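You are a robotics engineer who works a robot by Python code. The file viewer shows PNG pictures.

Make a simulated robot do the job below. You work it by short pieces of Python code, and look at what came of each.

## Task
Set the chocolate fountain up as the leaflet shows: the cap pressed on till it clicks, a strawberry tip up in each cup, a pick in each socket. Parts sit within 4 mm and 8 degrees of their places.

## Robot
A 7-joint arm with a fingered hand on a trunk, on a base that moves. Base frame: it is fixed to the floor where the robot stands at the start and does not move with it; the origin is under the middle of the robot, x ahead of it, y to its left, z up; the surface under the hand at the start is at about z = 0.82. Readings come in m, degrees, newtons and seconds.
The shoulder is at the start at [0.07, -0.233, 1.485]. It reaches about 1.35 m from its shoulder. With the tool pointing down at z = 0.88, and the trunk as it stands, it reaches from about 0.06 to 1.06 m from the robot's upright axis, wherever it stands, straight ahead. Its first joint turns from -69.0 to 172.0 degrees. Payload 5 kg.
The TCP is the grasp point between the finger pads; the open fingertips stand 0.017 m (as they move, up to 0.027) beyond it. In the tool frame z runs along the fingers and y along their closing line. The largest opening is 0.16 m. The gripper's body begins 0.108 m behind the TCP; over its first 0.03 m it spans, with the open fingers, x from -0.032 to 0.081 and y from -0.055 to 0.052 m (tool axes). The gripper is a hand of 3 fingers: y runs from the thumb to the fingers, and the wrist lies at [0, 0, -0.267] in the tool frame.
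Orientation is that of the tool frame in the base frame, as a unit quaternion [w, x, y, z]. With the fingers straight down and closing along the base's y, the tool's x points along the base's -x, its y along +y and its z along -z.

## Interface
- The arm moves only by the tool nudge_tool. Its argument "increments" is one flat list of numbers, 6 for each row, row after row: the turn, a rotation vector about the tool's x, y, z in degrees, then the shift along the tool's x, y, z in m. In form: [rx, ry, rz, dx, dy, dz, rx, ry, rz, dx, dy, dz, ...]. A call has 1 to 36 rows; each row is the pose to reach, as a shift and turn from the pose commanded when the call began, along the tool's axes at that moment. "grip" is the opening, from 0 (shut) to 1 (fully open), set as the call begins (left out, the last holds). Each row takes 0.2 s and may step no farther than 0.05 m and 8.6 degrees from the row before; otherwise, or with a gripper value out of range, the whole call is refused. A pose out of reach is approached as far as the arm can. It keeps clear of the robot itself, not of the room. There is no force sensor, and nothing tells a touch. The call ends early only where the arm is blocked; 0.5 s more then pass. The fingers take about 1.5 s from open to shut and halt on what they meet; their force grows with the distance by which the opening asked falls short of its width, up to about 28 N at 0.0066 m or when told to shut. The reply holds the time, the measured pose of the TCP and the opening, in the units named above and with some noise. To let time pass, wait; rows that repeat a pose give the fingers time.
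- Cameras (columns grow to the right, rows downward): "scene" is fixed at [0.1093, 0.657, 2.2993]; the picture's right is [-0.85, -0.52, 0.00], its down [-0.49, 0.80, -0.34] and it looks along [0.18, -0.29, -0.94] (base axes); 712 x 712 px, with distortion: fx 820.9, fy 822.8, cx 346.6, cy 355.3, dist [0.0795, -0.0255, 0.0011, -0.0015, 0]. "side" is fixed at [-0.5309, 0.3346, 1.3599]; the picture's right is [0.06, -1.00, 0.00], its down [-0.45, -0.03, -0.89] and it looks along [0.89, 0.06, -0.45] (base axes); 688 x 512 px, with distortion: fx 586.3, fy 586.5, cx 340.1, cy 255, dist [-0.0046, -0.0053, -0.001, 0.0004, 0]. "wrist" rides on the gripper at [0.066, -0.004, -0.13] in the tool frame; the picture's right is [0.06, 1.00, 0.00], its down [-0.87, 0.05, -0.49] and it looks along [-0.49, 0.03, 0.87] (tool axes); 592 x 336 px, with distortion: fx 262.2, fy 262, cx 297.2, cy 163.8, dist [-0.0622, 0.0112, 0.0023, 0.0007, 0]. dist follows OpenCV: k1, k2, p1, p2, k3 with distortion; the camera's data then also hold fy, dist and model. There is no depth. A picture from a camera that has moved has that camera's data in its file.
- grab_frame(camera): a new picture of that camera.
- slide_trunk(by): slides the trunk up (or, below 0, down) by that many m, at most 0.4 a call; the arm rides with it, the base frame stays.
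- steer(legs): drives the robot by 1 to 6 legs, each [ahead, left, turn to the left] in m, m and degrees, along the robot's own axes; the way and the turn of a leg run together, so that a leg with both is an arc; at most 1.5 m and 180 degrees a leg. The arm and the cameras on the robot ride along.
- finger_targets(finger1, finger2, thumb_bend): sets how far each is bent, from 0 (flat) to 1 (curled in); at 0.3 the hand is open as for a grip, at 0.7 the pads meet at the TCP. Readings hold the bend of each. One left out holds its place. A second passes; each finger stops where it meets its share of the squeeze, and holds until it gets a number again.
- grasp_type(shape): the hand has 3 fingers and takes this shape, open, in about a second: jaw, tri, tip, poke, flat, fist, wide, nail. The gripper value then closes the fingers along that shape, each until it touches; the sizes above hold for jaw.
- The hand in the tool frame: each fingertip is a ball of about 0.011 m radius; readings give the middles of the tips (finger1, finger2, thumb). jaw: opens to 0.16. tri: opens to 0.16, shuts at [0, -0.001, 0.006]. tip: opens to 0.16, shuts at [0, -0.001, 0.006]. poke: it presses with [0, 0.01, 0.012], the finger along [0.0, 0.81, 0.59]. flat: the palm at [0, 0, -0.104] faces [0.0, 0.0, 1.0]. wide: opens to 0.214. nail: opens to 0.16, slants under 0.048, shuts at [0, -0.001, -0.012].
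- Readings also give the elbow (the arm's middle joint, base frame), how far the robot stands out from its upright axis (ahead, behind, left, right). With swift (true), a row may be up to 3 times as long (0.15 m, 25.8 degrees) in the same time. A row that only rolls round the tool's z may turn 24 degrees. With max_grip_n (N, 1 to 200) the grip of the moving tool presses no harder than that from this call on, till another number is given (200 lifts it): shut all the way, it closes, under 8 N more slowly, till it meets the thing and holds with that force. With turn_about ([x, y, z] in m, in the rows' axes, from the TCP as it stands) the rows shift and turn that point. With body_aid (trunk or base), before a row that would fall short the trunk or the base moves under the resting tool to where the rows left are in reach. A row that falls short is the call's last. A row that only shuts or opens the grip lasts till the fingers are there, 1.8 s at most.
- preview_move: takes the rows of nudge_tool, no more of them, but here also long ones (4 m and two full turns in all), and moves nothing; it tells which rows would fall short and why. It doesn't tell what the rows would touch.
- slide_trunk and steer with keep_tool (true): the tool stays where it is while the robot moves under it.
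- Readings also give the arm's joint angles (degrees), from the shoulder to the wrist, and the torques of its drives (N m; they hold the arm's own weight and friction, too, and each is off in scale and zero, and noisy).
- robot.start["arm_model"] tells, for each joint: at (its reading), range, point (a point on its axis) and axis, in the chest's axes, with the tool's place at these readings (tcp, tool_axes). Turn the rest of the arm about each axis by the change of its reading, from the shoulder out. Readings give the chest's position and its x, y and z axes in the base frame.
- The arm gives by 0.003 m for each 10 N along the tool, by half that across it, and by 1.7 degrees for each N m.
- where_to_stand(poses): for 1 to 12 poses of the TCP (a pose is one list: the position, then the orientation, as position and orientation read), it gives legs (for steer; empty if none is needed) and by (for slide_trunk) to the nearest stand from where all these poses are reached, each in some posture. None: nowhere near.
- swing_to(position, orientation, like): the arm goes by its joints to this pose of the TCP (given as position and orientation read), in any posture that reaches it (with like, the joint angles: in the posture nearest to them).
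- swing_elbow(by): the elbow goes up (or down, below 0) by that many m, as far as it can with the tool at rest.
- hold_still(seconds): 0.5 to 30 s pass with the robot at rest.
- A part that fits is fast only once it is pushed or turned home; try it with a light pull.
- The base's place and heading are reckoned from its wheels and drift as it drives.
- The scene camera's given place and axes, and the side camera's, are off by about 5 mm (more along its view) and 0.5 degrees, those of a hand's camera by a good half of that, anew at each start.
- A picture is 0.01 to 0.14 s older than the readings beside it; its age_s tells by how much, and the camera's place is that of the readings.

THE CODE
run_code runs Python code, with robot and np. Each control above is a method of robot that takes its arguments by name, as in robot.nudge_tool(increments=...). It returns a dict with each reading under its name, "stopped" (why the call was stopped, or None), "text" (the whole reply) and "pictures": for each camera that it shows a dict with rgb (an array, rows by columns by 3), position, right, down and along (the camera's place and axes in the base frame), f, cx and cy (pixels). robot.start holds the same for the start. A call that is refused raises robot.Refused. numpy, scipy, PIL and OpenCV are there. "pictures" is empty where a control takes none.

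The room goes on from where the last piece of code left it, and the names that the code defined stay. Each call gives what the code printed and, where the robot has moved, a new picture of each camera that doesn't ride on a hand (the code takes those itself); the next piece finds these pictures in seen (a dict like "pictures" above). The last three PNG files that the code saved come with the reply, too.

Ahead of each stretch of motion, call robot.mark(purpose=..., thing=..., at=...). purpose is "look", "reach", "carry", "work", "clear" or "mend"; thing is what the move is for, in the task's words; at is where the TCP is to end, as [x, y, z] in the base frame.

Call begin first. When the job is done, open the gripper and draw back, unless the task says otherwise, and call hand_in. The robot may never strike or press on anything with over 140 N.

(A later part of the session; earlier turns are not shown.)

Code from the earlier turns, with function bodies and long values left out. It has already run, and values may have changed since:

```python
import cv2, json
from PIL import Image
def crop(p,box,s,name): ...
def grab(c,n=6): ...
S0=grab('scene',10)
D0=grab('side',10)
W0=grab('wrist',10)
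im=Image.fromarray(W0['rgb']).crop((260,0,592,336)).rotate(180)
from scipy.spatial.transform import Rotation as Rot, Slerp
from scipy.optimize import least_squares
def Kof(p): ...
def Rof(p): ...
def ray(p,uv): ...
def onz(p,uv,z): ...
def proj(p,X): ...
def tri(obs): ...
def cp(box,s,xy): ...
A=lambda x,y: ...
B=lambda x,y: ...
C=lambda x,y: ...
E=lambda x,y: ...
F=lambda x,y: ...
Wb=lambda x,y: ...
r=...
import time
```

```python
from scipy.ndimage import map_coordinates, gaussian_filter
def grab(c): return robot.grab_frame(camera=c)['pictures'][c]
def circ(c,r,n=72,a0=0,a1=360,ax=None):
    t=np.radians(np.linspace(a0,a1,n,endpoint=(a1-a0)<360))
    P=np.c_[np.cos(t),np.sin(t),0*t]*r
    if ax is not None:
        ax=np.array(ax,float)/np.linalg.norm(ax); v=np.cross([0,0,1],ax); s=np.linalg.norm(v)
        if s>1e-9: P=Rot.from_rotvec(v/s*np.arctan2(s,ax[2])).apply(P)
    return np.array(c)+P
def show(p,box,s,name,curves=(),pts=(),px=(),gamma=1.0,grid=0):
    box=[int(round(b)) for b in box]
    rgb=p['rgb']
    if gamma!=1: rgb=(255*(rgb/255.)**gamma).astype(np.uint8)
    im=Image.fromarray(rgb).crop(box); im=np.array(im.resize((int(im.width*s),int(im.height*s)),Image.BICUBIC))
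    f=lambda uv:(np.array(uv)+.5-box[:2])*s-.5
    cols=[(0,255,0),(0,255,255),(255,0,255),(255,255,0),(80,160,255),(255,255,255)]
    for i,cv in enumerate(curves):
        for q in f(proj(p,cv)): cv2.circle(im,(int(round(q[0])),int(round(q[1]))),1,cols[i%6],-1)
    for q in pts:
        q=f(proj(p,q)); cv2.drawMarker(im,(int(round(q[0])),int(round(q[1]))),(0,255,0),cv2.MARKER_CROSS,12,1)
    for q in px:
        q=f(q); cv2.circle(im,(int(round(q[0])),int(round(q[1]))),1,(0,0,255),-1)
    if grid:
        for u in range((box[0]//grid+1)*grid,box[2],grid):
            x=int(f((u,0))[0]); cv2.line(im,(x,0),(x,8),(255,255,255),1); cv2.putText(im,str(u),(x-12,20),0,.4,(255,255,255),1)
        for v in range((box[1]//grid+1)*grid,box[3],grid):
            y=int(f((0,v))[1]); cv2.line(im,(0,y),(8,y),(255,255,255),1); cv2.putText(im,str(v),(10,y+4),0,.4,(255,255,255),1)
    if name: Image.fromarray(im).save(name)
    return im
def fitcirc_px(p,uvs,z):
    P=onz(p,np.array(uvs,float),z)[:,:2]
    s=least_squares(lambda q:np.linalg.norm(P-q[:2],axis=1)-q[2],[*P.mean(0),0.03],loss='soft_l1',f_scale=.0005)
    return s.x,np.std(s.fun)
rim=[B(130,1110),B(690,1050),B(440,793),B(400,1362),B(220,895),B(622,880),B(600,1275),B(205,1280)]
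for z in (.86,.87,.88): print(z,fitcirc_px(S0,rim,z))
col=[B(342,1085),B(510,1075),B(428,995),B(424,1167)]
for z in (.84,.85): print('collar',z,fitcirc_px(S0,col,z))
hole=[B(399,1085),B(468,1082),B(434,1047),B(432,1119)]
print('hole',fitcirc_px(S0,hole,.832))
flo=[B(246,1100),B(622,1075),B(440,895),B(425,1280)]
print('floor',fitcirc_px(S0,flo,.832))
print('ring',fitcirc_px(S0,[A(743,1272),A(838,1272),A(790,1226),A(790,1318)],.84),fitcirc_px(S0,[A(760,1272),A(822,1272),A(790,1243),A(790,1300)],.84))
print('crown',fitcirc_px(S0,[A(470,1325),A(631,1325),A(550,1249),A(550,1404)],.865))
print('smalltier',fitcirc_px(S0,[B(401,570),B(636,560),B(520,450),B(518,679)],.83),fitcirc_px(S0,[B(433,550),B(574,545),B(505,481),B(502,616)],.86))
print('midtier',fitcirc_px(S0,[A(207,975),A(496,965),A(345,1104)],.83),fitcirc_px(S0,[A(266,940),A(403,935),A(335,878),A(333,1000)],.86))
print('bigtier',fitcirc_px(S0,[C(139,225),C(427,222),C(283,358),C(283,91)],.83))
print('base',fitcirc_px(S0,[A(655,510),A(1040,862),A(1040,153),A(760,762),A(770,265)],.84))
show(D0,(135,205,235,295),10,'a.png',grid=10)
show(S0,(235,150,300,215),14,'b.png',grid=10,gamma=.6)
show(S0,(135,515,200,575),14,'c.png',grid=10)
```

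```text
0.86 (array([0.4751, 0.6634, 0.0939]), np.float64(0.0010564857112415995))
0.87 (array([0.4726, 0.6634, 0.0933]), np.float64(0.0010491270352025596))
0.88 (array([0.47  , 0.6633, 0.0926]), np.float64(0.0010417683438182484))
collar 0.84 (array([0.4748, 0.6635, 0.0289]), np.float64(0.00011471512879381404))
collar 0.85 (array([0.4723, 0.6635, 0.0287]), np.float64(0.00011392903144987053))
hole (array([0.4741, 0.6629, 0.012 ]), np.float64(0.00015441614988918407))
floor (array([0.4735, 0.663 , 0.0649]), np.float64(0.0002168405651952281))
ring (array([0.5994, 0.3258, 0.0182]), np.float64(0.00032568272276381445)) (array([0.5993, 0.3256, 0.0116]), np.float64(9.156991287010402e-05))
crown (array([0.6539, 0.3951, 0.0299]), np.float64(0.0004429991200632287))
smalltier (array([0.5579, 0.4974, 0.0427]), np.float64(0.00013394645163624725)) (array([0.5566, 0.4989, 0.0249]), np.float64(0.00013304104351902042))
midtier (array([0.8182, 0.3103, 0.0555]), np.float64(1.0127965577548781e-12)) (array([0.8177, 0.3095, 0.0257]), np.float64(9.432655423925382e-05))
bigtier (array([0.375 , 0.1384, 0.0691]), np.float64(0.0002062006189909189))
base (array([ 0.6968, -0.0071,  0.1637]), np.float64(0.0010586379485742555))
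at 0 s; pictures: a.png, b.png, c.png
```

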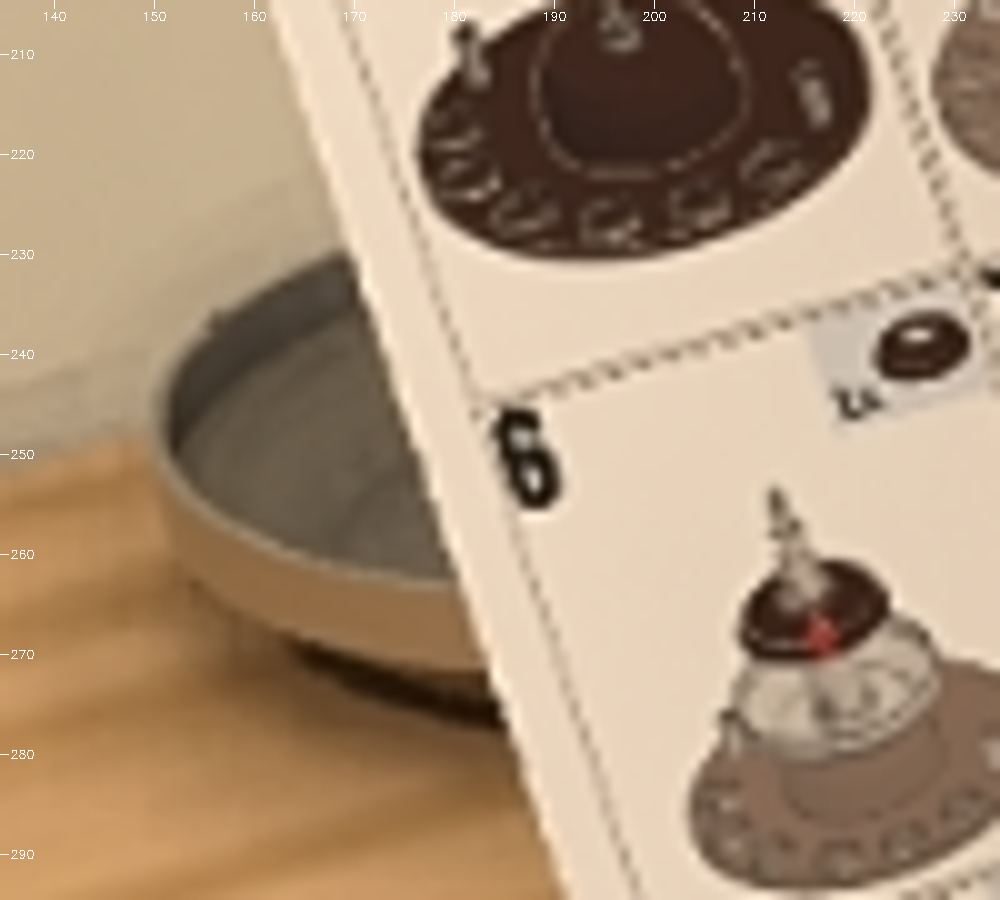

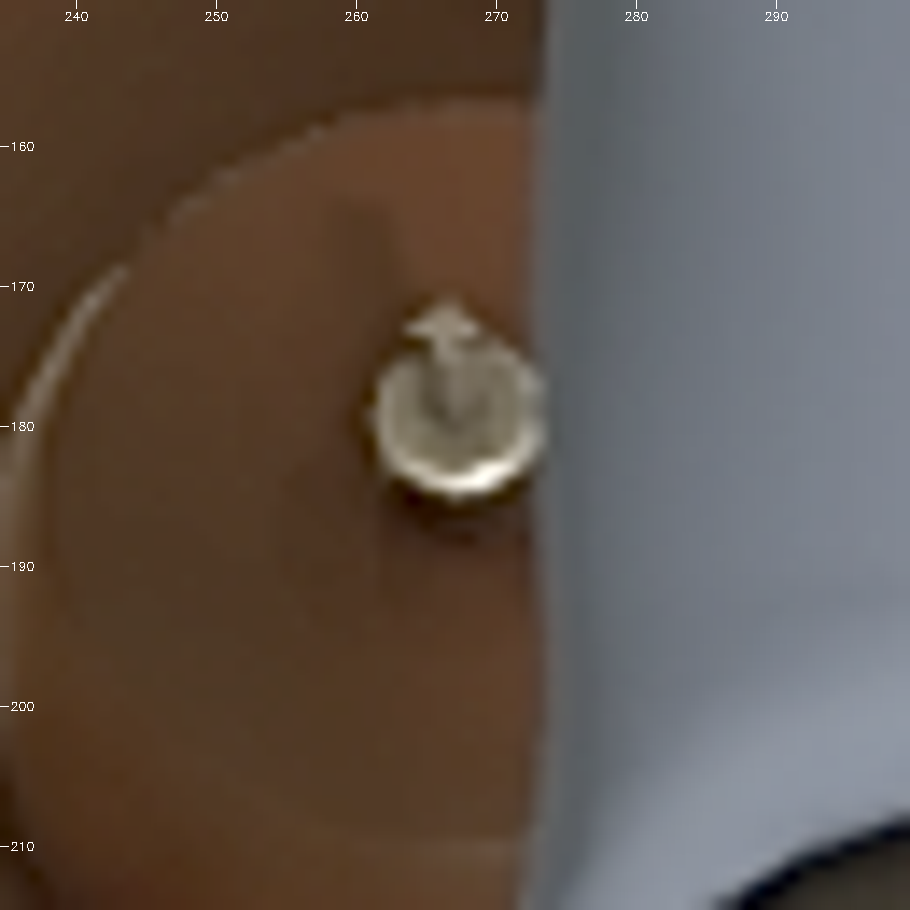

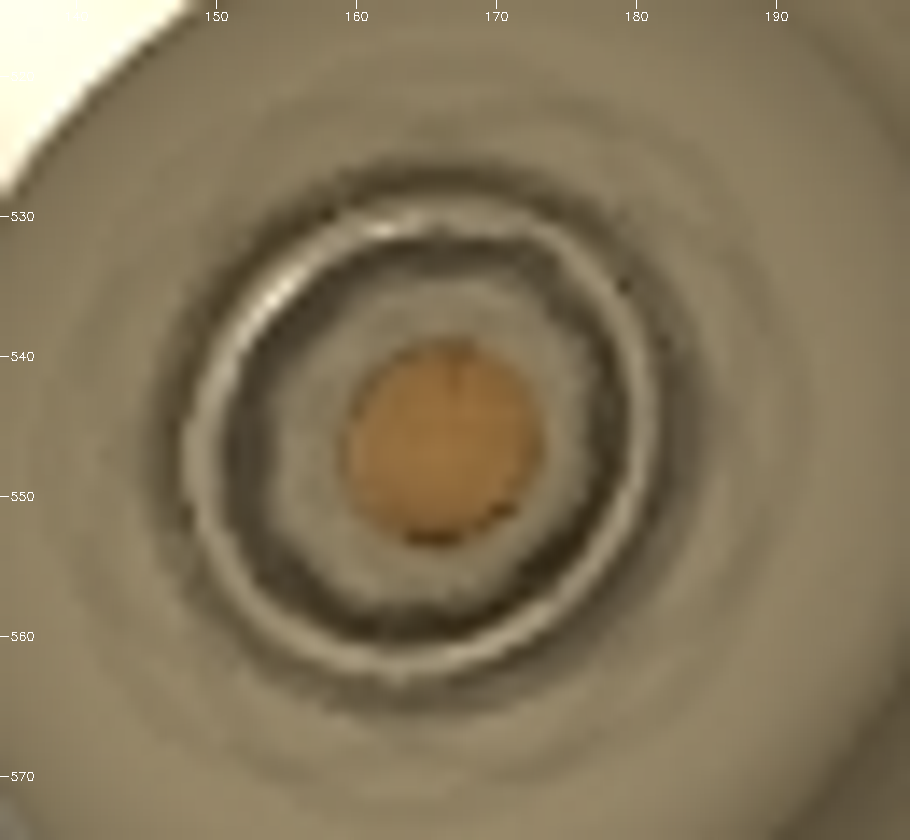

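```python
def Rtool(yaw,tilt=0,roll=0):
    # yaw: heading of -x_tool (camera is behind). tilt>0: fingers point along the heading (camera under); tilt<0: camera over
    return Rot.from_euler('z',yaw,degrees=True)*Rot.from_euler('y',-tilt,degrees=True)*Rot.from_euler('x',roll,degrees=True)*Rot.from_matrix(np.diag([-1.,1,-1]))
def q_of(R): x,y,z,w=R.as_quat(); return [float(w),float(x),float(y),float(z)]
def R_of(q): return Rot.from_quat([q[1],q[2],q[3],q[0]])
def pose(p,R): return [float(v) for v in p]+q_of(R)
print(Rtool(0,45).as_matrix())
poses={'bowl':pose((.474,.663,.86),Rtool(42)),'ring':pose((.6,.326,.84),Rtool(42)),'auger':pose((.213,.336,1.04),Rtool(42)),
'berry':pose((.03,.53,.85),Rtool(42)),'berry2':pose((.08,.40,.85),Rtool(42)),'pick':pose((.965,.21,.94),Rtool(42)),'msleeve':pose((1.0,.088,.88),Rtool(20,40)),
'top':pose((.70,-.01,1.27),Rtool(20,40)),'top2':pose((.70,-.01,1.2),Rtool(20)),'cup':pose((.6,-.1,.86),Rtool(42,20)),'tier':pose((.375,.139,.85),Rtool(42)),'stier':pose((.557,.498,.85),Rtool(42))}
for k,v in poses.items():
    r=robot.where_to_stand(poses=[v]); print(k,r['text'].replace('\n',' | '))
r=robot.where_to_stand(poses=list(poses.values())); print(r['text'])
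```

```text
[[-0.7071  0.      0.7071]
 [ 0.      1.      0.    ]
 [-0.7071  0.     -0.7071]]
bowl legs: [[0.075, 0.15, 0.0], [0.0, 0.0, 15.0]] | by: 0.0
ring legs: [] | by: 0.0
auger legs: [[-0.075, 0.0, 0.0]] | by: 0.0
berry legs: [[-0.075, 0.0, 0.0], [0.0, 0.0, 30.0]] | by: 0.0
berry2 legs: [[-0.075, 0.15, 0.0]] | by: 0.0
pick legs: [[0.15, 0.075, 0.0]] | by: -0.1
msleeve legs: [] | by: -0.1
top legs: [] | by: 0.0
top2 legs: [] | by: 0.0
cup legs: [] | by: 0.0
tier legs: [] | by: 0.0
stier legs: [[0.075, 0.075, 0.0]] | by: 0.0
legs: [[-0.075, 0.15, 0.0], [0.0, 0.0, 30.0]]
by: 0.0
at 0 s; pictures: scene, side
```

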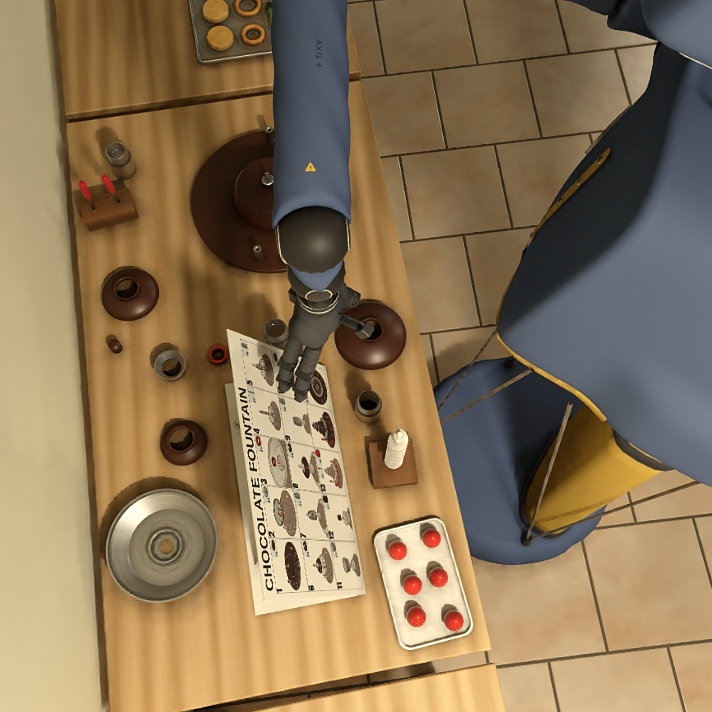

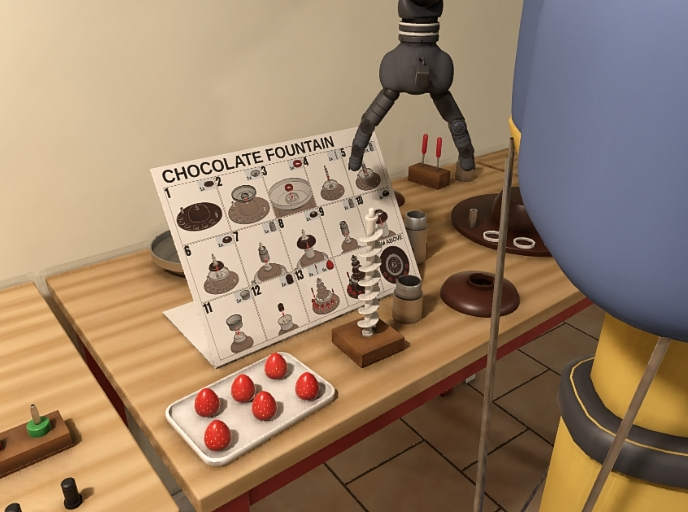

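```python
AM=robot.start['arm_model']
q0=np.array(AM['at']); LIM=np.array(AM['range']); JP=np.array(AM['point']); JA=np.array(AM['axis']); JA/=np.linalg.norm(JA,axis=1)[:,None]
T0p=np.array(AM['tcp']); T0R=Rot.from_matrix(np.array(AM['tool_axes']).T).as_matrix()
def rod(a,t):
    K=np.array([[0,-a[2],a[1]],[a[2],0,-a[0]],[-a[1],a[0],0]]); return np.eye(3)+np.sin(t)*K+(1-np.cos(t))*K@K
def fk(q):
    R=np.eye(3); t=np.zeros(3); pts=[]; axs=[]
    for i in range(7):
        pts.append(R@JP[i]+t); axs.append(R@JA[i])
        Ri=rod(JA[i],np.radians(q[i]-q0[i])); t=R@(JP[i]-Ri@JP[i])+t; R=R@Ri
    return R@T0p+t,R@T0R,np.array(pts),np.array(axs)
def chest_of(st):
    x,y,h,z=st; Rz=Rot.from_euler('z',h,degrees=True).as_matrix(); return np.array([x,y,z])+Rz@[.0066,0,0],Rz
def ik(p,R,ch,qi,it=60,w=1.0):
    c,Rc=ch; pt=Rc.T@(np.array(p)-c); Rt=Rc.T@R.as_matrix(); q=np.array(qi,float)
    mid=LIM.mean(1); half=(LIM[:,1]-LIM[:,0])/2
    for k in range(it):
        P,Rm,pts,axs=fk(q)
        e=np.r_[pt-P,.3*Rot.from_matrix(Rt@Rm.T).as_rotvec()]
        J=np.r_[np.cross(axs,P-pts).T,.3*axs.T]
        Ji=J.T@np.linalg.inv(J@J.T+1e-4*np.eye(6))
        u=(q-mid)/half; g=-w*.15*u**7 if k<it-10 else 0*u
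        dq=Ji@e+(np.eye(7)-Ji@J)@g
        m=np.abs(dq).max()
        if m>.3: dq*=.3/m
        q=np.clip(q+np.degrees(dq),LIM[:,0],LIM[:,1])
    P,Rm,pts,axs=fk(q); err=np.linalg.norm(pt-P)+.3*np.linalg.norm(Rot.from_matrix(Rt@Rm.T).as_rotvec())
    return q,err,np.minimum(q-LIM[:,0],LIM[:,1]-q),pts@Rc.T+c
tests={'bowl':((.474,.663,.86),Rtool(42)),'bowlup':((.474,.663,1.18),Rtool(42)),'ring':((.6,.326,.84),Rtool(42)),'auger':((.213,.336,1.04),Rtool(42)),'augerup':((.213,.336,1.15),Rtool(42)),
'berry':((.03,.53,.85),Rtool(60)),'berry2':((.08,.40,.85),Rtool(60)),'pick':((.965,.21,.94),Rtool(42)),'msleeve':((1.0,.088,.88),Rtool(20,45)),'lsleeve':((.506,.256,.9),Rtool(60,45)),
'top':((.70,-.01,1.25),Rtool(20,45)),'top1':((.70,-.01,.98),Rtool(20,45)),'top2':((.70,-.01,1.2),Rtool(20)),'cup':((.6,-.1,.86),Rtool(42,20)),'tier':((.375,.139,.85),Rtool(42)),'stier':((.557,.498,.85),Rtool(42))}
for st in [(-.075,.15,30,1.484),(0,0,42,1.484),(-.03,0,50,1.484),(-.03,0,60,1.484),(-.05,.05,42,1.484),(-.05,.05,42,1.55),(0,-.05,60,1.484)]:
    print(st)
    for k,(p,R) in tests.items():
        q,e,m,pts=ik(p,R,chest_of(st),q0)
        print('  %-8s'%k,q.round(0),'err %.3f'%e,'margin %.0f (j%d)'%(m.min(),m.argmin()+1),'elbow',pts[3].round(2)) if (m.min()<22 or e>.002) else None
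print(onz(S0,np.array([497.,320]),1.45),onz(S0,np.array([437.,400]),.15))
```

```text
stier    [  81.   17. -111.   87.  -66.   -7.   70.] err 0.000 margin 18 (j5) elbow [0.7  0.14 1.39]
(-0.03, 0, 50, 1.484)
  bowl     [  81.    9. -111.   71.  -67.   -1.   71.] err 0.000 margin 17 (j5) elbow [0.59 0.29 1.39]
  bowlup   [ 111.   11. -118.   85.  -68.   22.   82.] err 0.000 margin 16 (j5) elbow [0.59 0.26 1.67]
  ring     [  76.   46. -108.  104.  -65.  -16.   64.] err 0.000 margin 19 (j5) elbow [ 0.74 -0.03  1.38]
  auger    [ 101.   10. -116.  136.  -65.   -9.  130.] err 0.000 margin 8 (j4) elbow [0.59 0.29 1.58]
  augerup  [ 114.   12. -110.  140.  -63.    4.  134.] err 0.000 margin 4 (j4) elbow [0.58 0.25 1.7 ]
  berry    [  78.  -13. -114.   96.  -70.  -14.   99.] err 0.000 margin 10 (j2) elbow [0.41 0.41 1.36]
  berry2   [  79.   -5. -118.  114.  -69.  -21.  108.] err 0.000 margin 15 (j5) elbow [0.48 0.37 1.36]
  pick     [  86.   57. -109.   72.  -69.    5.   24.] err 0.000 margin 15 (j5) elbow [ 0.75 -0.13  1.45]
  lsleeve  [  92.    0. -147.  139.  -84.  -92.  172.] err 0.433 margin 0 (j3) elbow [0.54 0.35 1.47]
  top      [ 54. 106. -52. 144. -75. -37.  80.] err 0.153 margin 0 (j4) elbow [ 0.55 -0.52  1.58]
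  top1     [ 105.   34. -147.  144.  -84.  -87.  172.] err 0.551 margin 0 (j3) elbow [0.72 0.07 1.58]
  top2     [106.  90. -93. 129. -84.   8.  69.] err 0.187 margin 0 (j5) elbow [ 0.65 -0.43  1.49]
  cup      [  42.   98. -105.  132.  -10.  -37.   11.] err 0.000 margin 12 (j4) elbow [ 0.6  -0.48  1.51]
  tier     [  69.   48. -115.  136.  -70.  -38.   91.] err 0.000 margin 8 (j4) elbow [ 0.73 -0.07  1.33]
  stier    [  80.   28. -110.   90.  -66.   -8.   69.] err 0.000 margin 18 (j5) elbow [0.7  0.14 1.39]
(-0.03, 0, 60, 1.484)
  bowl     [  81.   23. -110.   79.  -66.   -3.   75.] err 0.000 margin 18 (j5) elbow [0.63 0.31 1.4 ]
  bowlup   [ 112.   24. -119.   93.  -69.   19.   85.] err 0.000 margin 15 (j5) elbow [0.62 0.28 1.66]
  ring     [  73.   59. -105.  109.  -64.  -18.   65.] err 0.000 margin 20 (j5) elbow [ 0.76 -0.03  1.38]
  auger    [ 101.   18. -118.  141.  -66.  -11.  136.] err 0.000 margin 3 (j4) elbow [0.6  0.34 1.57]
  augerup  [ 115.   20. -112.  144.  -64.    3.  139.] err 0.022 margin 0 (j4) elbow [0.59 0.29 1.7 ]
  berry    [  80.   -4. -115.  102.  -68.  -15.  105.] err 0.000 margin 16 (j5) elbow [0.42 0.45 1.37]
  berry2   [  79.    3. -119.  119.  -68.  -23.  114.] err 0.000 margin 16 (j5) elbow [0.48 0.42 1.36]
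  pick     [  84.   72. -105.   77.  -69.    3.   25.] err 0.000 margin 15 (j5) elbow [ 0.76 -0.13  1.45]
  lsleeve  [  86.   27. -147.  138.  -84.  -97.  154.] err 0.269 margin 0 (j3) elbow [0.66 0.27 1.42]
  top      [ 64. 126. -69. 144. -61. -37.  68.] err 0.186 margin 0 (j4) elbow [ 0.48 -0.52  1.63]
  top1     [ 111.  -23. -147.  144.  -84.  -68.  172.] err 0.991 margin 0 (j2) elbow [0.24 0.49 1.64]
  top2     [ 26. 121. -42. 133. -63.  13.  68.] err 0.000 margin 11 (j4) elbow [ 0.59 -0.38  1.74]
  cup      [  90.   76. -147.  139.  -84. -115.  172.] err 0.704 margin 0 (j3) elbow [ 0.75 -0.19  1.45]
  tier     [  62.   59. -110.  139.  -69.  -42.   92.] err 0.000 margin 5 (j4) elbow [ 0.75 -0.05  1.33]
  stier    [  79.   41. -108.   96.  -66.  -11.   71.] err 0.000 margin 18 (j5) elbow [0.72 0.15 1.39]
(-0.05, 0.05, 42, 1.484)
  bowl     [  81.    5. -111.   72.  -67.   -1.   68.] err 0.000 margin 17 (j5) elbow [0.58 0.29 1.39]
  bowlup   [ 111.    6. -117.   86.  -67.   22.   80.] err 0.000 margin 17 (j5) elbow [0.57 0.26 1.67]
  ring     [  77.   42. -109.  103.  -66.  -15.   60.] err 0.000 margin 18 (j5) elbow [ 0.71 -0.05  1.38]
  auger    [ 102.    7. -116.  138.  -65.  -10.  127.] err 0.000 margin 6 (j4) elbow [0.59 0.27 1.58]
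  augerup  [ 115.    9. -109.  142.  -62.    4.  130.] err 0.000 margin 2 (j4) elbow [0.58 0.23 1.71]
  berry    [  76.  -16. -115.  100.  -72.  -16.   98.] err 0.000 margin 7 (j2) elbow [0.41 0.41 1.35]
  berry2   [  78.   -8. -120.  117.  -70.  -23.  106.] err 0.000 margin 14 (j5) elbow [0.48 0.36 1.35]
  pick     [  87.   49. -110.   67.  -69.    7.   20.] err 0.000 margin 15 (j5) elbow [ 0.72 -0.11  1.45]
  lsleeve  [  45.   66. -103.  133.   19.  -53.  -25.] err 0.000 margin 11 (j4) elbow [ 0.62 -0.33  1.3 ]
  top      [ 86.  99. -78. 144. -79. -35.  69.] err 0.081 margin 0 (j4) elbow [ 0.5  -0.53  1.5 ]
  top1     [  54.   93. -104.  135.    6.  -57.   11.] err 0.000 margin 9 (j4) elbow [ 0.53 -0.49  1.47]
  top2     [ 138.   82. -133.  125.  -84.    8.   63.] err 0.079 margin 0 (j5) elbow [ 0.6  -0.42  1.55]
  cup      [  48.   96. -103.  129.  -18.  -32.    9.] err 0.000 margin 15 (j4) elbow [ 0.52 -0.51  1.49]
  tier     [  70.   48. -115.  135.  -69.  -37.   83.] err 0.000 margin 9 (j4) elbow [ 0.7  -0.12  1.33]
  stier    [  81.   24. -110.   89.  -66.   -8.   65.] err 0.000 margin 18 (j5) elbow [0.67 0.13 1.39]
(-0.05, 0.05, 42, 1.55)
  bowl     [  75.    4. -109.   65.  -66.   -5.   63.] err 0.000 margin 18 (j5) elbow [0.56 0.29 1.4 ]
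  bowlup   [ 105.    6. -116.   85.  -67.   17.   79.] err 0.000 margin 17 (j5) elbow [0.58 0.27 1.68]
  ring     [  70.   40. -106.   97.  -63.  -18.   55.] err 0.000 margin 21 (j5) elbow [ 0.7  -0.04  1.39]
  auger    [  93.    7. -119.  135.  -67.  -17.  123.] err 0.000 margin 9 (j4) elbow [0.6  0.27 1.57]
  augerup  [ 107.    7. -113.  140.  -64.   -5.  129.] err 0.000 margin 4 (j4) elbow [0.58 0.26 1.7 ]
  berry    [  68.  -14. -115.   94.  -72.  -22.   91.] err 0.000 margin 9 (j2) elbow [0.41 0.38 1.34]
  berry2   [  69.   -6. -120.  111.  -71.  -29.   99.] err 0.000 margin 13 (j5) elbow [0.48 0.33 1.34]
  pick     [  80.   47. -107.   62.  -66.    5.   17.] err 0.000 margin 18 (j5) elbow [ 0.72 -0.09  1.47]
  lsleeve  [  42.   63. -105.  126.   25.  -49.  -29.] err 0.000 margin 18 (j4) elbow [ 0.62 -0.31  1.33]
  top      [ 91. 100. -96. 144. -67. -45.  60.] err 0.055 margin 0 (j4) elbow [ 0.49 -0.53  1.55]
  top1     [ 100.   27. -147.  142.  -84.  -95.  172.] err 0.598 margin 0 (j3) elbow [0.69 0.09 1.61]
  top2     [ 118.   83. -119.  124.  -84.    2.   62.] err 0.037 margin 0 (j5) elbow [ 0.6  -0.42  1.58]
  cup      [  40.   90. -102.  123.  -10.  -32.    5.] err 0.000 margin 21 (j4) elbow [ 0.55 -0.48  1.52]
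  tier     [  60.   49. -109.  128.  -66.  -41.   74.] err 0.000 margin 16 (j4) elbow [ 0.68 -0.15  1.34]
  stier    [  74.   23. -108.   84.  -64.  -12.   61.] err 0.000 margin 20 (j5) elbow [0.66 0.13 1.4 ]
(0, -0.05, 60, 1.484)
  bowl     [  81.   17. -110.   72.  -66.   -1.   74.] err 0.000 margin 18 (j5) elbow [0.62 0.3  1.39]
  bowlup   [ 111.   18. -119.   86.  -69.   21.   85.] err 0.000 margin 15 (j5) elbow [0.62 0.27 1.66]
  ring     [  75.   53. -106.  107.  -65.  -17.   70.] err 0.000 margin 19 (j5) elbow [ 0.78 -0.02  1.38]
  auger    [ 101.   14. -116.  135.  -66.   -8.  135.] err 0.000 margin 9 (j4) elbow [0.6  0.32 1.58]
  augerup  [ 114.   16. -111.  139.  -64.    5.  138.] err 0.000 margin 5 (j4) elbow [0.59 0.28 1.69]
  berry    [  79.   -8. -113.   93.  -69.  -12.  101.] err 0.000 margin 15 (j2) elbow [0.41 0.42 1.37]
  berry2   [  79.   -1. -117.  112.  -68.  -20.  111.] err 0.000 margin 16 (j5) elbow [0.48 0.39 1.37]
  pick     [  85.   68. -106.   79.  -69.    2.   30.] err 0.000 margin 15 (j5) elbow [ 0.8  -0.15  1.45]
  lsleeve  [  86.   21. -147.  136.  -84.  -90.  151.] err 0.192 margin 0 (j3) elbow [0.66 0.26 1.42]
  top      [ 38. 122. -48. 144. -64. -41.  88.] err 0.251 margin 0 (j4) elbow [ 0.59 -0.48  1.72]
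  top1     [ 107.  -23. -147.  144.  -84.  -69.  172.] err 0.928 margin 0 (j2) elbow [0.28 0.44 1.6 ]
  top2     [ 21. 117. -31. 136. -67.  12.  76.] err 0.000 margin 8 (j4) elbow [ 0.65 -0.41  1.71]
  cup      [  28.   99. -103.  136.    6.  -42.   11.] err 0.000 margin 8 (j4) elbow [ 0.71 -0.41  1.53]
  tier     [  68.   50. -115.  137.  -70.  -39.  101.] err 0.000 margin 7 (j4) elbow [ 0.77 -0.    1.33]
  stier    [  80.   35. -109.   92.  -66.   -9.   74.] err 0.000 margin 18 (j5) elbow [0.73 0.15 1.39]
[0.1516 0.2675 1.45  ] [ 0.2447 -0.0343  0.15  ]
at 0 s; pictures: none, as the robot has not moved
```

```python
SEEDS=[[80,40,-110,105,-65,-10,70],[60,70,-100,110,-40,-40,10],[70,60,-100,100,-60,20,0]]
def bestik(p,R,ch):
    b=None
    for s in SEEDS:
        q,e,m,pts=ik(p,R,ch,s,it=35)
        sc=m.min() if e<.002 else -100*e
        if b is None or sc>b[0]: b=(sc,q,m.argmin()+1,pts)
        if sc>18: break
    return b
tests={'bowl':((.474,.663,.86),Rtool(42)),'bowlup':((.474,.663,1.18),Rtool(42)),'augerup':((.213,.336,1.12),Rtool(60)),'augerF':((.70,-.01,1.17),Rtool(80)),
'berry':((.03,.53,.85),Rtool(80)),'pick':((.965,.21,.94),Rtool(60)),'msleeve':((1.0,.088,.88),Rtool(60,40)),'lsleeve':((.506,.256,.9),Rtool(100,40)),'ssleeve':((.30,.274,.88),Rtool(110,40)),
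'top':((.70,-.01,1.25),Rtool(85,40)),'top1':((.70,-.01,.98),Rtool(85,40)),'cup':((.6,-.1,.86),Rtool(42,20)),'cup2':((.57,.03,.86),Rtool(0,20)),'tier':((.375,.139,.85),Rtool(100,30))}
t0=time.time()
for st in [(-.05,-.1,60,1.484),(-.1,-.1,55,1.484),(-.1,-.1,55,1.54),(-.12,-.06,50,1.54),(-.15,-.06,55,1.52),(-.15,-.1,60,1.52),(-.2,-.05,55,1.50)]:
    print(st,' '.join('%s:%.0f(j%d)'%(k,b[0],b[2]) for k,(p,R) in tests.items() for b in [bestik(p,R,chest_of(st))]))
print(time.time()-t0)
```

```text
(-0.05, -0.1, 60, 1.484) bowl:16(j5) bowlup:13(j5) augerup:12(j4) augerF:-10(j5) berry:16(j5) pick:16(j5) msleeve:43(j3) lsleeve:19(j4) ssleeve:12(j4) top:12(j4) top1:21(j4) cup:12(j4) cup2:12(j5) tier:9(j4)
(-0.1, -0.1, 55, 1.484) bowl:16(j5) bowlup:12(j5) augerup:16(j4) augerF:-10(j5) berry:16(j5) pick:15(j5) msleeve:45(j3) lsleeve:25(j4) ssleeve:16(j4) top:19(j4) top1:27(j4) cup:17(j4) cup2:15(j5) tier:13(j4)
(-0.1, -0.1, 55, 1.54) bowl:17(j5) bowlup:12(j5) augerup:17(j5) augerF:-3(j5) berry:16(j5) pick:18(j5) msleeve:44(j3) lsleeve:30(j4) ssleeve:21(j4) top:19(j4) top1:31(j4) cup:22(j4) cup2:21(j5) tier:18(j4)
(-0.12, -0.06, 50, 1.54) bowl:17(j5) bowlup:13(j5) augerup:15(j4) augerF:-1(j5) berry:15(j5) pick:18(j5) msleeve:45(j3) lsleeve:31(j4) ssleeve:22(j4) top:23(j4) top1:34(j4) cup:24(j4) cup2:24(j5) tier:19(j4)
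(-0.15, -0.06, 55, 1.52) bowl:17(j5) bowlup:12(j5) augerup:13(j4) augerF:-8(j5) berry:17(j5) pick:17(j5) msleeve:44(j3) lsleeve:31(j4) ssleeve:20(j4) top:26(j4) top1:36(j4) cup:25(j4) cup2:24(j4) tier:18(j4)
(-0.15, -0.1, 60, 1.52) bowl:17(j5) bowlup:11(j5) augerup:15(j4) augerF:-8(j5) berry:17(j5) pick:17(j5) msleeve:44(j3) lsleeve:31(j4) ssleeve:21(j4) top:25(j4) top1:35(j4) cup:24(j4) cup2:24(j4) tier:19(j4)
(-0.2, -0.05, 55, 1.5) bowl:17(j5) bowlup:11(j5) augerup:13(j4) augerF:-10(j5) berry:17(j5) pick:12(j3) msleeve:45(j3) lsleeve:33(j4) ssleeve:21(j4) top:25(j5) top1:40(j3) cup:28(j4) cup2:27(j4) tier:20(j4)
3.9951794147491455
at 0 s; pictures: none, as the robot has not moved
```

```python
SEEDS=[[80,40,-110,105,-65,-10,70],[60,70,-100,110,-40,-40,10],[120,60,-120,110,-70,20,30],[135,70,-125,115,-70,10,20],[40,100,-40,120,-65,10,20]]
tests.update({'augerF':((.70,-.01,1.17),Rtool(60)),'augerF20':((.70,-.01,1.17),Rtool(70,20)),'cap':((.70,-.01,1.17),Rtool(20))})
for st in [(-.15,-.04,45,1.50),(-.12,-.05,45,1.52),(-.15,-.03,50,1.50),(-.15,0,42,1.50),(-.1,.1,35,1.5)]:
    print(st,' '.join('%s:%.0f(j%d)'%(k,b[0],b[2]) for k,(p,R) in tests.items() for b in [bestik(p,R,chest_of(st))]))
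    for k in ['augerF','augerF20','cap','top','bowl','pick','berry']:
        b=bestik(*tests[k],chest_of(st)); print('    ',k,b[1].round(0),b[3][3].round(2))
```

```text
(-0.15, -0.04, 45, 1.5) bowl:18(j5) bowlup:14(j5) augerup:15(j4) augerF:1(j5) berry:14(j2) pick:17(j5) msleeve:46(j3) lsleeve:32(j4) ssleeve:20(j4) top:27(j5) top1:36(j4) cup:25(j4) cup2:20(j5) tier:18(j4) augerF20:13(j5) cap:1(j5)
     augerF [ 120.   74. -124.  109.  -83.    6.   18.] [ 0.56 -0.41  1.58]
     augerF20 [ 108.   89. -107.  117.  -71.   -0.    2.] [ 0.49 -0.52  1.5 ]
     cap [ 120.   74. -124.  109.  -83.    6.   58.] [ 0.56 -0.41  1.58]
     top [ 98.  99. -93. 116. -57.  15. -17.] [ 0.43 -0.59  1.49]
     bowl [  79.   -2. -115.   42.  -66.   10.   52.] [0.41 0.27 1.38]
     pick [  83.   31. -120.   27.  -67.   26.  -11.] [0.6  0.01 1.42]
     berry [  77.   -9. -113.   89.  -69.  -12.   63.] [0.36 0.31 1.36]
(-0.12, -0.05, 45, 1.52) bowl:18(j5) bowlup:14(j5) augerup:16(j4) augerF:2(j5) berry:12(j5) pick:18(j5) msleeve:46(j3) lsleeve:31(j4) ssleeve:21(j4) top:24(j4) top1:34(j4) cup:23(j4) cup2:20(j5) tier:18(j4) augerF20:16(j5) cap:2(j5)
     augerF [ 117.   74. -122.  113.  -82.    4.   22.] [ 0.59 -0.42  1.59]
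     augerF20 [ 106.   89. -108.  120.  -68.   -3.    5.] [ 0.52 -0.53  1.52]
     cap [ 117.   74. -122.  113.  -82.    4.   62.] [ 0.59 -0.42  1.59]
     top [ 96. 100. -94. 120. -54.  13. -15.] [ 0.45 -0.6   1.51]
     bowl [  77.   -4. -113.   40.  -66.    8.   52.] [0.42 0.27 1.39]
     pick [  83.   34. -116.   37.  -66.   20.   -6.] [ 0.64 -0.03  1.45]
     berry [  72.  -11. -110.   85.  -72.  -16.   61.] [0.36 0.3  1.34]
(-0.15, -0.03, 50, 1.5) bowl:19(j5) bowlup:14(j5) augerup:11(j4) augerF:-5(j5) berry:18(j5) pick:17(j5) msleeve:45(j3) lsleeve:29(j4) ssleeve:18(j4) top:26(j5) top1:35(j4) cup:24(j4) cup2:23(j4) tier:17(j4) augerF20:25(j4) cap:-5(j5)
     augerF [ 125.   83. -125.  111.  -84.    4.   16.] [ 0.56 -0.41  1.54]
     augerF20 [ 33. 102. -42. 119. -58.   4.   4.] [ 0.48 -0.5   1.6 ]
     cap [ 125.   83. -125.  111.  -84.    4.   56.] [ 0.56 -0.41  1.54]
     top [ 96. 107. -91. 117. -58.  16. -19.] [ 0.41 -0.58  1.49]
     bowl [  80.    7. -113.   52.  -65.    7.   56.] [0.46 0.27 1.39]
     pick [  84.   42. -116.   38.  -67.   20.   -9.] [ 0.62 -0.01  1.44]
     berry [  79.   -4. -115.   94.  -66.  -12.   68.] [0.37 0.34 1.39]
(-0.15, 0, 42, 1.5) bowl:18(j5) bowlup:14(j5) augerup:12(j4) augerF:1(j5) berry:14(j5) pick:17(j5) msleeve:46(j3) lsleeve:31(j4) ssleeve:19(j4) top:26(j5) top1:38(j4) cup:26(j4) cup2:22(j5) tier:18(j4) augerF20:14(j5) cap:1(j5)
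     augerF [ 120.   74. -124.  109.  -83.    6.   15.] [ 0.54 -0.4   1.58]
     augerF20 [ 108.   89. -108.  116.  -70.    1.   -0.] [ 0.47 -0.51  1.51]
     cap [ 120.   74. -124.  109.  -83.    6.   55.] [ 0.54 -0.4   1.58]
     top [ 98.  98. -93. 115. -58.  17. -20.] [ 0.4  -0.57  1.49]
     bowl [  80.   -0. -113.   49.  -66.    7.   53.] [0.44 0.27 1.39]
     pick [  83.   31. -119.   30.  -67.   24.  -12.] [0.6  0.01 1.43]
     berry [  76.   -9. -113.   94.  -70.  -15.   65.] [0.37 0.32 1.36]
(-0.1, 0.1, 35, 1.5) bowl:19(j5) bowlup:17(j5) augerup:2(j4) augerF:0(j5) berry:8(j2) pick:18(j5) msleeve:46(j3) lsleeve:25(j4) ssleeve:14(j4) top:25(j5) top1:35(j4) cup:23(j4) cup2:19(j4) tier:14(j4) augerF20:14(j5) cap:0(j5)
     augerF [ 121.   75. -124.  115.  -84.    5.   13.] [ 0.53 -0.4   1.57]
     augerF20 [ 36.  91. -36. 121. -70.   3.  -4.] [ 0.44 -0.49  1.51]
     cap [ 121.   75. -124.  115.  -84.    5.   53.] [ 0.53 -0.4   1.57]
     top [ 97.  99. -92. 118. -59.  21. -25.] [ 0.37 -0.54  1.49]
     bowl [  81.    2. -113.   69.  -65.   -1.   62.] [0.53 0.28 1.4 ]
     pick [  86.   37. -115.   52.  -66.   14.   -7.] [ 0.65 -0.04  1.46]
     berry [  74.  -15. -116.  103.  -72.  -20.   73.] [0.41 0.38 1.34]
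at 0 s; pictures: none, as the robot has not moved
```

```python
LOG=[]; V={}   # readings, stored views
ST=dict(robot.start)
def upd(r,quiet=False):
    global ST
    ST={**ST,**{k:v for k,v in r.items() if k!='pictures'}}; LOG.append(dict(ST))
    if not quiet: print('t',ST['time'],'pos',ST['position'],'q',ST['orientation'],'w',ST['width'],'stopped',r['stopped'],'\n   joints',ST['joint angles'],'chest z',ST['chest position'][2],'tips',ST['fingertips'])
    return r
def cur(): return np.array(ST['position']),R_of(ST['orientation'])
def snap(name,cams=('wrist','scene','side')):
    for c in cams:
        p=dict(grab(c)); p['cam']=c; p['tcp']=cur(); p['st']=dict(ST); V[name+{'wrist':'','scene':'S','side':'D'}[c]]=p
    return V.get(name)
snap('v0')
robot.mark(purpose='reach',thing='bowl',at=[0.3905,0.2814,1.0634])
r=upd(robot.steer(legs=[[-0.128,0.009,45]],keep_tool=True)); print(r['text'])
snap('v1'); show(V['v1'],(0,0,592,336),2,'a.png');
```

```text
t 6.8 pos [0.3877, 0.2845, 1.0646] q [-0.001, -0.005, 1.0, 0.0] w 0.1597 stopped None 
   joints [99.3, 35.9, -110.4, 125.9, -73.7, -2.6, 133.1] chest z 1.4847 tips [[0.0144, 0.0894, 0.0058], [-0.0148, 0.0898, 0.006], [-0.0003, -0.092, 0.0042]]
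time: 6.8
position: [0.3877, 0.2845, 1.0646]
orientation: [-0.001, -0.005, 1.0, 0.0]
width: 0.1597
shape: jaw
bend: [0.3, 0.3, 0.3]
fingertips: [[0.0144, 0.0894, 0.0058], [-0.0148, 0.0898, 0.006], [-0.0003, -0.092, 0.0042]]
joint angles: [99.3, 35.9, -110.4, 125.9, -73.7, -2.6, 133.1]
joint torques: [49.92, -1.84, 15.62, -0.79, 0.25, -0.12, 0.01]
elbow: [0.6397, -0.0288, 1.5532]
trunk travel left (down, up): [-0.876, 0.064]
robot x, y, heading: [-0.1177, -0.0399, 45.3]
stands out: [0.678, 0.28, 0.28, 0.63]
chest position: [-0.1112, -0.0401, 1.4847]
chest axes: [[0.7003, 0.7138, -0.0043], [-0.7138, 0.7003, 0.0034], [0.0054, 0.0006, 1.0]]
at 7 s; pictures: scene, side, a.png
```

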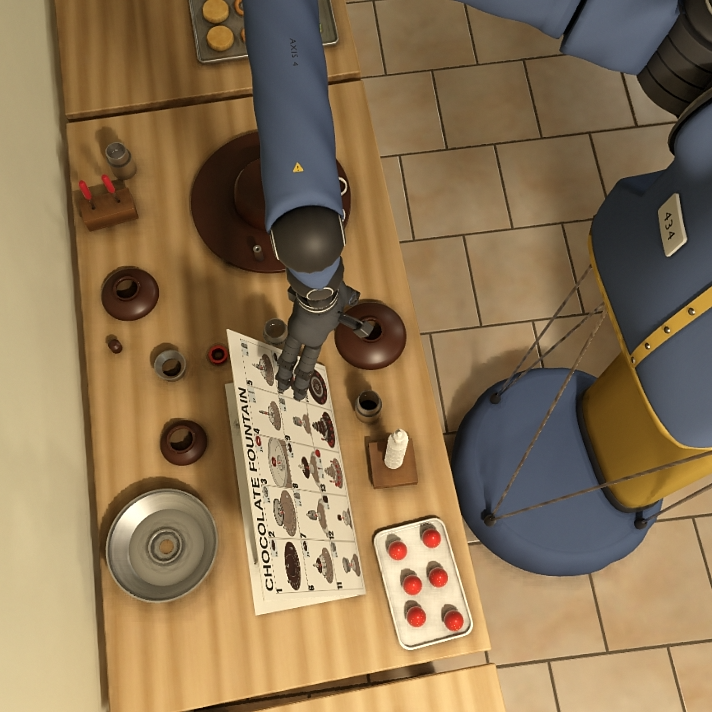

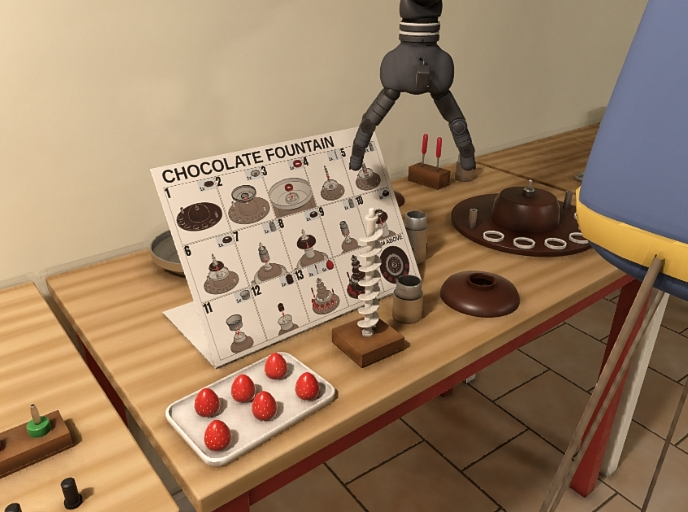

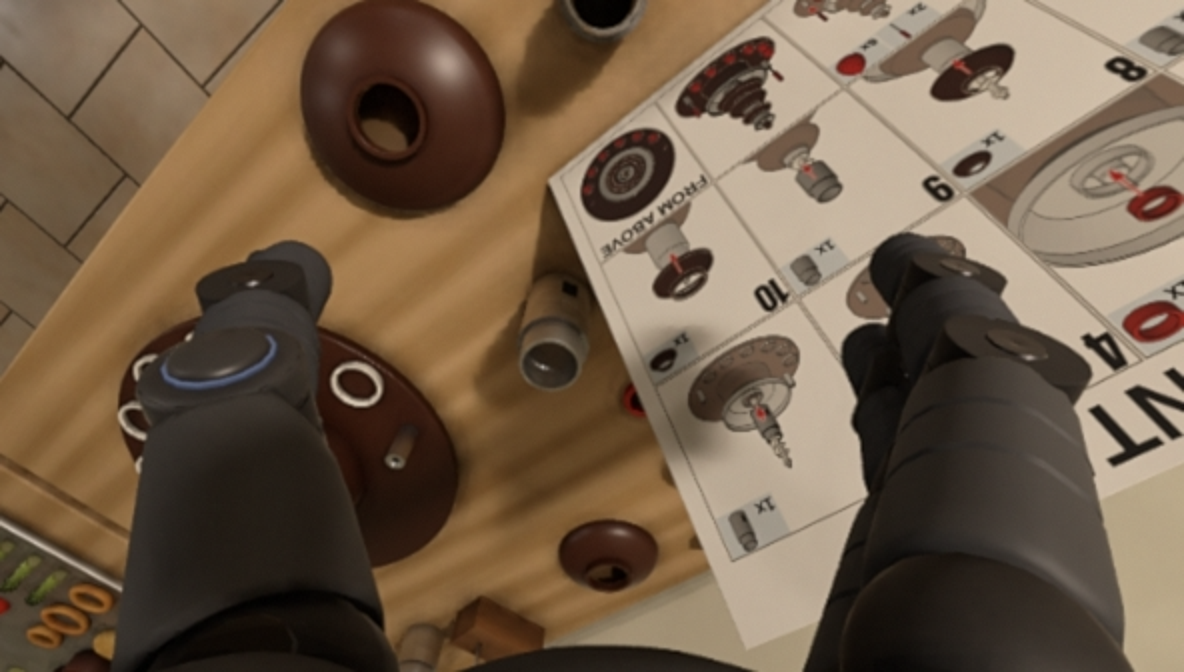

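```python
def plan(wps,start=None,v=0.042,w=7.0,blend=0.06,acc=0.30):
    # wps: (pos,Rot[,speed per row[,blend]]); returns poses, one per row, corners rounded, eased in and out
    p0,R0=start or cur()
    P=[np.array(p0,float)]+[np.array(x[0],float) for x in wps]; Rs=[R0]+[x[1] for x in wps]
    vs=[(x[2] if len(x)>2 and x[2] else v) for x in wps]; bl=[(x[3] if len(x)>3 else blend) for x in wps]
    n=len(wps); sl=Slerp(np.arange(n+1),Rot.concatenate(Rs)); L=[max(np.linalg.norm(P[i+1]-P[i]),1e-6) for i in range(n)]
    lin=lambda u:(P[min(int(u),n-1)]+(u-min(int(u),n-1))*(P[min(int(u),n-1)+1]-P[min(int(u),n-1)]))
    us=np.linspace(0,n,200*n+1); pp=np.array([lin(u) for u in us]); uu=us.copy()
    for i in range(1,n):
        a=min(bl[i-1]/L[i-1],.5); b=min(bl[i-1]/L[i],.5)
        if a<1e-4: continue
        m=np.where((us>=i-a)&(us<=i+b))[0]; t=((us[m]-(i-a))/(a+b))[:,None]
        pp[m]=(1-t)**2*lin(i-a)+2*t*(1-t)*P[i]+t**2*lin(i+b); uu[m]=((1-t)**2*(i-a)+2*t*(1-t)*i+t**2*(i+b))[:,0]
    RR=sl(np.clip(uu,0,n)); dp=np.linalg.norm(np.diff(pp,axis=0),axis=1); da=np.degrees((RR[:-1].inv()*RR[1:]).magnitude())
    ds=np.maximum(np.maximum(dp/v,da/w),1e-9); seg=np.minimum(uu[:-1].astype(int),n-1)
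    cap=np.minimum(1,np.array(vs)[seg]/v*ds/np.maximum(dp/v,1e-12)); sp=np.r_[cap,cap[-1]]; sp[0]=sp[-1]=0.02
    for i in range(len(ds)): sp[i+1]=min(sp[i+1],np.sqrt(sp[i]**2+2*acc*ds[i]))
    for i in range(len(ds))[::-1]: sp[i]=min(sp[i],np.sqrt(sp[i+1]**2+2*acc*ds[i]))
    T=np.r_[0,np.cumsum(2*ds/(sp[:-1]+sp[1:]))]; N=max(1,int(np.ceil(T[-1]-.2))); ts=np.linspace(0,T[-1],N+1)[1:]
    return [(np.array([np.interp(t,T,pp[:,k]) for k in range(3)]),sl(float(np.clip(np.interp(t,T,uu),0,n)))) for t in ts]
def rows(poses,start=None):
    p0,R0=start or cur(); o=[]
    for p,R in poses: o+=list(np.degrees((R0.inv()*R).as_rotvec()))+list(R0.inv().apply(p-p0))
    return [float(round(x,5)) for x in o]
CMD=None
def cmd(): return CMD if CMD is not None else cur()
def go(wps,grip=None,hold=0,force=None,check=True,quiet=False,**kw):
    global CMD
    st=cmd(); poses=plan(wps,start=st,**kw); poses+=[poses[-1]]*hold
    if check:
        pv=robot.preview_move(increments=rows(poses[::max(1,int(np.ceil(len(poses)/35)))]+[poses[-1]],st))
        if 'short' in pv['text'] and 'no row' not in pv['text'].lower(): print('PREVIEW',pv['text']); return None
    while poses:
        k=len(poses) if len(poses)<=36 else int(np.ceil(len(poses)/np.ceil(len(poses)/36)))
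        a=dict(increments=rows(poses[:k],st))
        if grip is not None: a['grip']=float(grip)
        if force is not None: a['max_grip_n']=force
        r=upd(robot.nudge_tool(**a),quiet=quiet); st=poses[k-1]; poses=poses[k:]; CMD=st
        if r['stopped']: print('STOPPED',r['stopped'],r['text']); CMD=None; return r
    p,R=cur(); print('   rows',k,'err mm',((p-st[0])*1000).round(1),'deg',np.degrees((R*st[1].inv()).as_rotvec()).round(2))
    return r
wp=[((.385,.30,1.16),Rtool(5)),((.42,.47,1.18),Rtool(28))]
ps=plan(wp); print(len(ps),[p.round(3).tolist() for p,R in ps])
pv=robot.preview_move(increments=rows(plan(wp+[((.474,.663,1.17),Rtool(42)),((.474,.663,.86),Rtool(42))]))); print(pv)
```

```text
10 [[0.388, 0.286, 1.071], [0.387, 0.288, 1.088], [0.386, 0.293, 1.116], [0.388, 0.312, 1.149], [0.394, 0.343, 1.164], [0.402, 0.382, 1.17], [0.409, 0.419, 1.174], [0.415, 0.447, 1.177], [0.419, 0.464, 1.179], [0.42, 0.47, 1.18]]
{'stopped': None, 'text': 'every row is in reach\nfingertips at the last pose, as now bent (base frame): [[0.401, 0.719, 0.854], [0.423, 0.739, 0.854], [0.534, 0.594, 0.855]]', 'every row is in reach': '', 'fingertips at the last pose, as now bent (base frame)': [[0.401, 0.719, 0.854], [0.423, 0.739, 0.854], [0.534, 0.594, 0.855]], 'pictures': {}}
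at 7 s; pictures: scene, side
```

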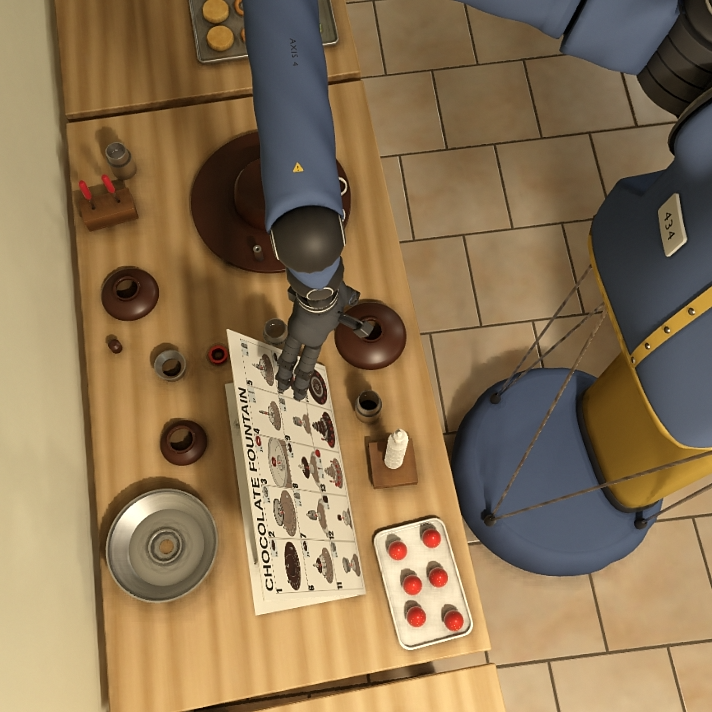

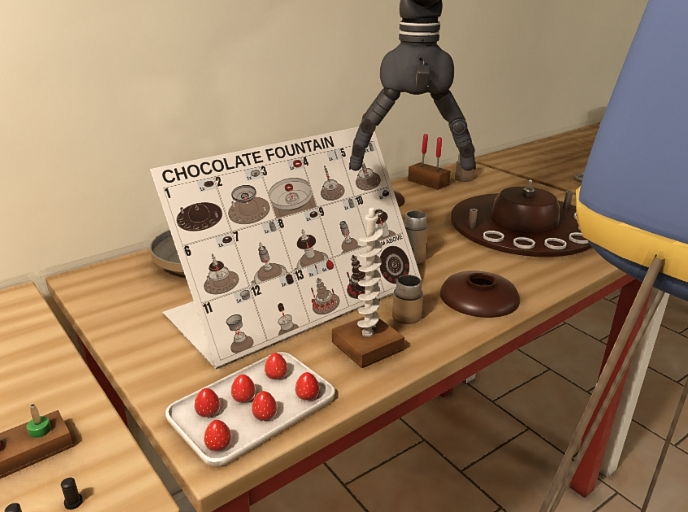

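```python
_go=go
def go(wps,grip=None,hold=0,force=None,check=True,quiet=False,**kw):
    global CMD
    st=cmd(); poses=plan(wps,start=st,**kw); poses+=[poses[-1]]*hold
    if check:
        pv=robot.preview_move(increments=rows(poses[::max(1,int(np.ceil(len(poses)/35)))]+[poses[-1]],st))
        if 'every row is in reach' not in pv['text']: print('PREVIEW',pv['text']); raise RuntimeError('not in reach')
    while poses:
        k=len(poses) if len(poses)<=36 else int(np.ceil(len(poses)/np.ceil(len(poses)/36)))
        a=dict(increments=rows(poses[:k],st))
        if grip is not None: a['grip']=float(grip)
        if force is not None: a['max_grip_n']=force
        r=upd(robot.nudge_tool(**a),quiet=quiet); st=poses[k-1]; poses=poses[k:]; CMD=st
        if r['stopped']: print('STOPPED',r['stopped'],r['text']); CMD=None; raise RuntimeError('stopped')
    p,R=cur(); print('   rows',k,'err mm',((p-st[0])*1000).round(1),'deg',np.degrees((R*st[1].inv()).as_rotvec()).round(2))
    return r
robot.mark(purpose='reach',thing='bowl',at=[0.474,0.663,0.86])
go([((.385,.30,1.165),Rtool(4)),((.49,.53,1.17),Rtool(35))])
snap('v2'); show(V['v2'],(0,0,592,336),2.5,'a.png',grid=50);
```

```text
t 10.4 pos [0.4885, 0.5298, 1.17] q [-0.001, -0.299, 0.954, 0.0] w 0.1597 stopped None 
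   joints [110.8, 17.0, -118.0, 89.9, -68.5, 19.6, 82.4] chest z 1.4876 tips [[0.0144, 0.0894, 0.0058], [-0.0148, 0.0898, 0.006], [-0.0003, -0.092, 0.0042]]
   rows 12 err mm [-1.5 -0.2  0. ] deg [-0.03  0.11 -0.2 ]
at 10 s; pictures: scene, side, a.png
```

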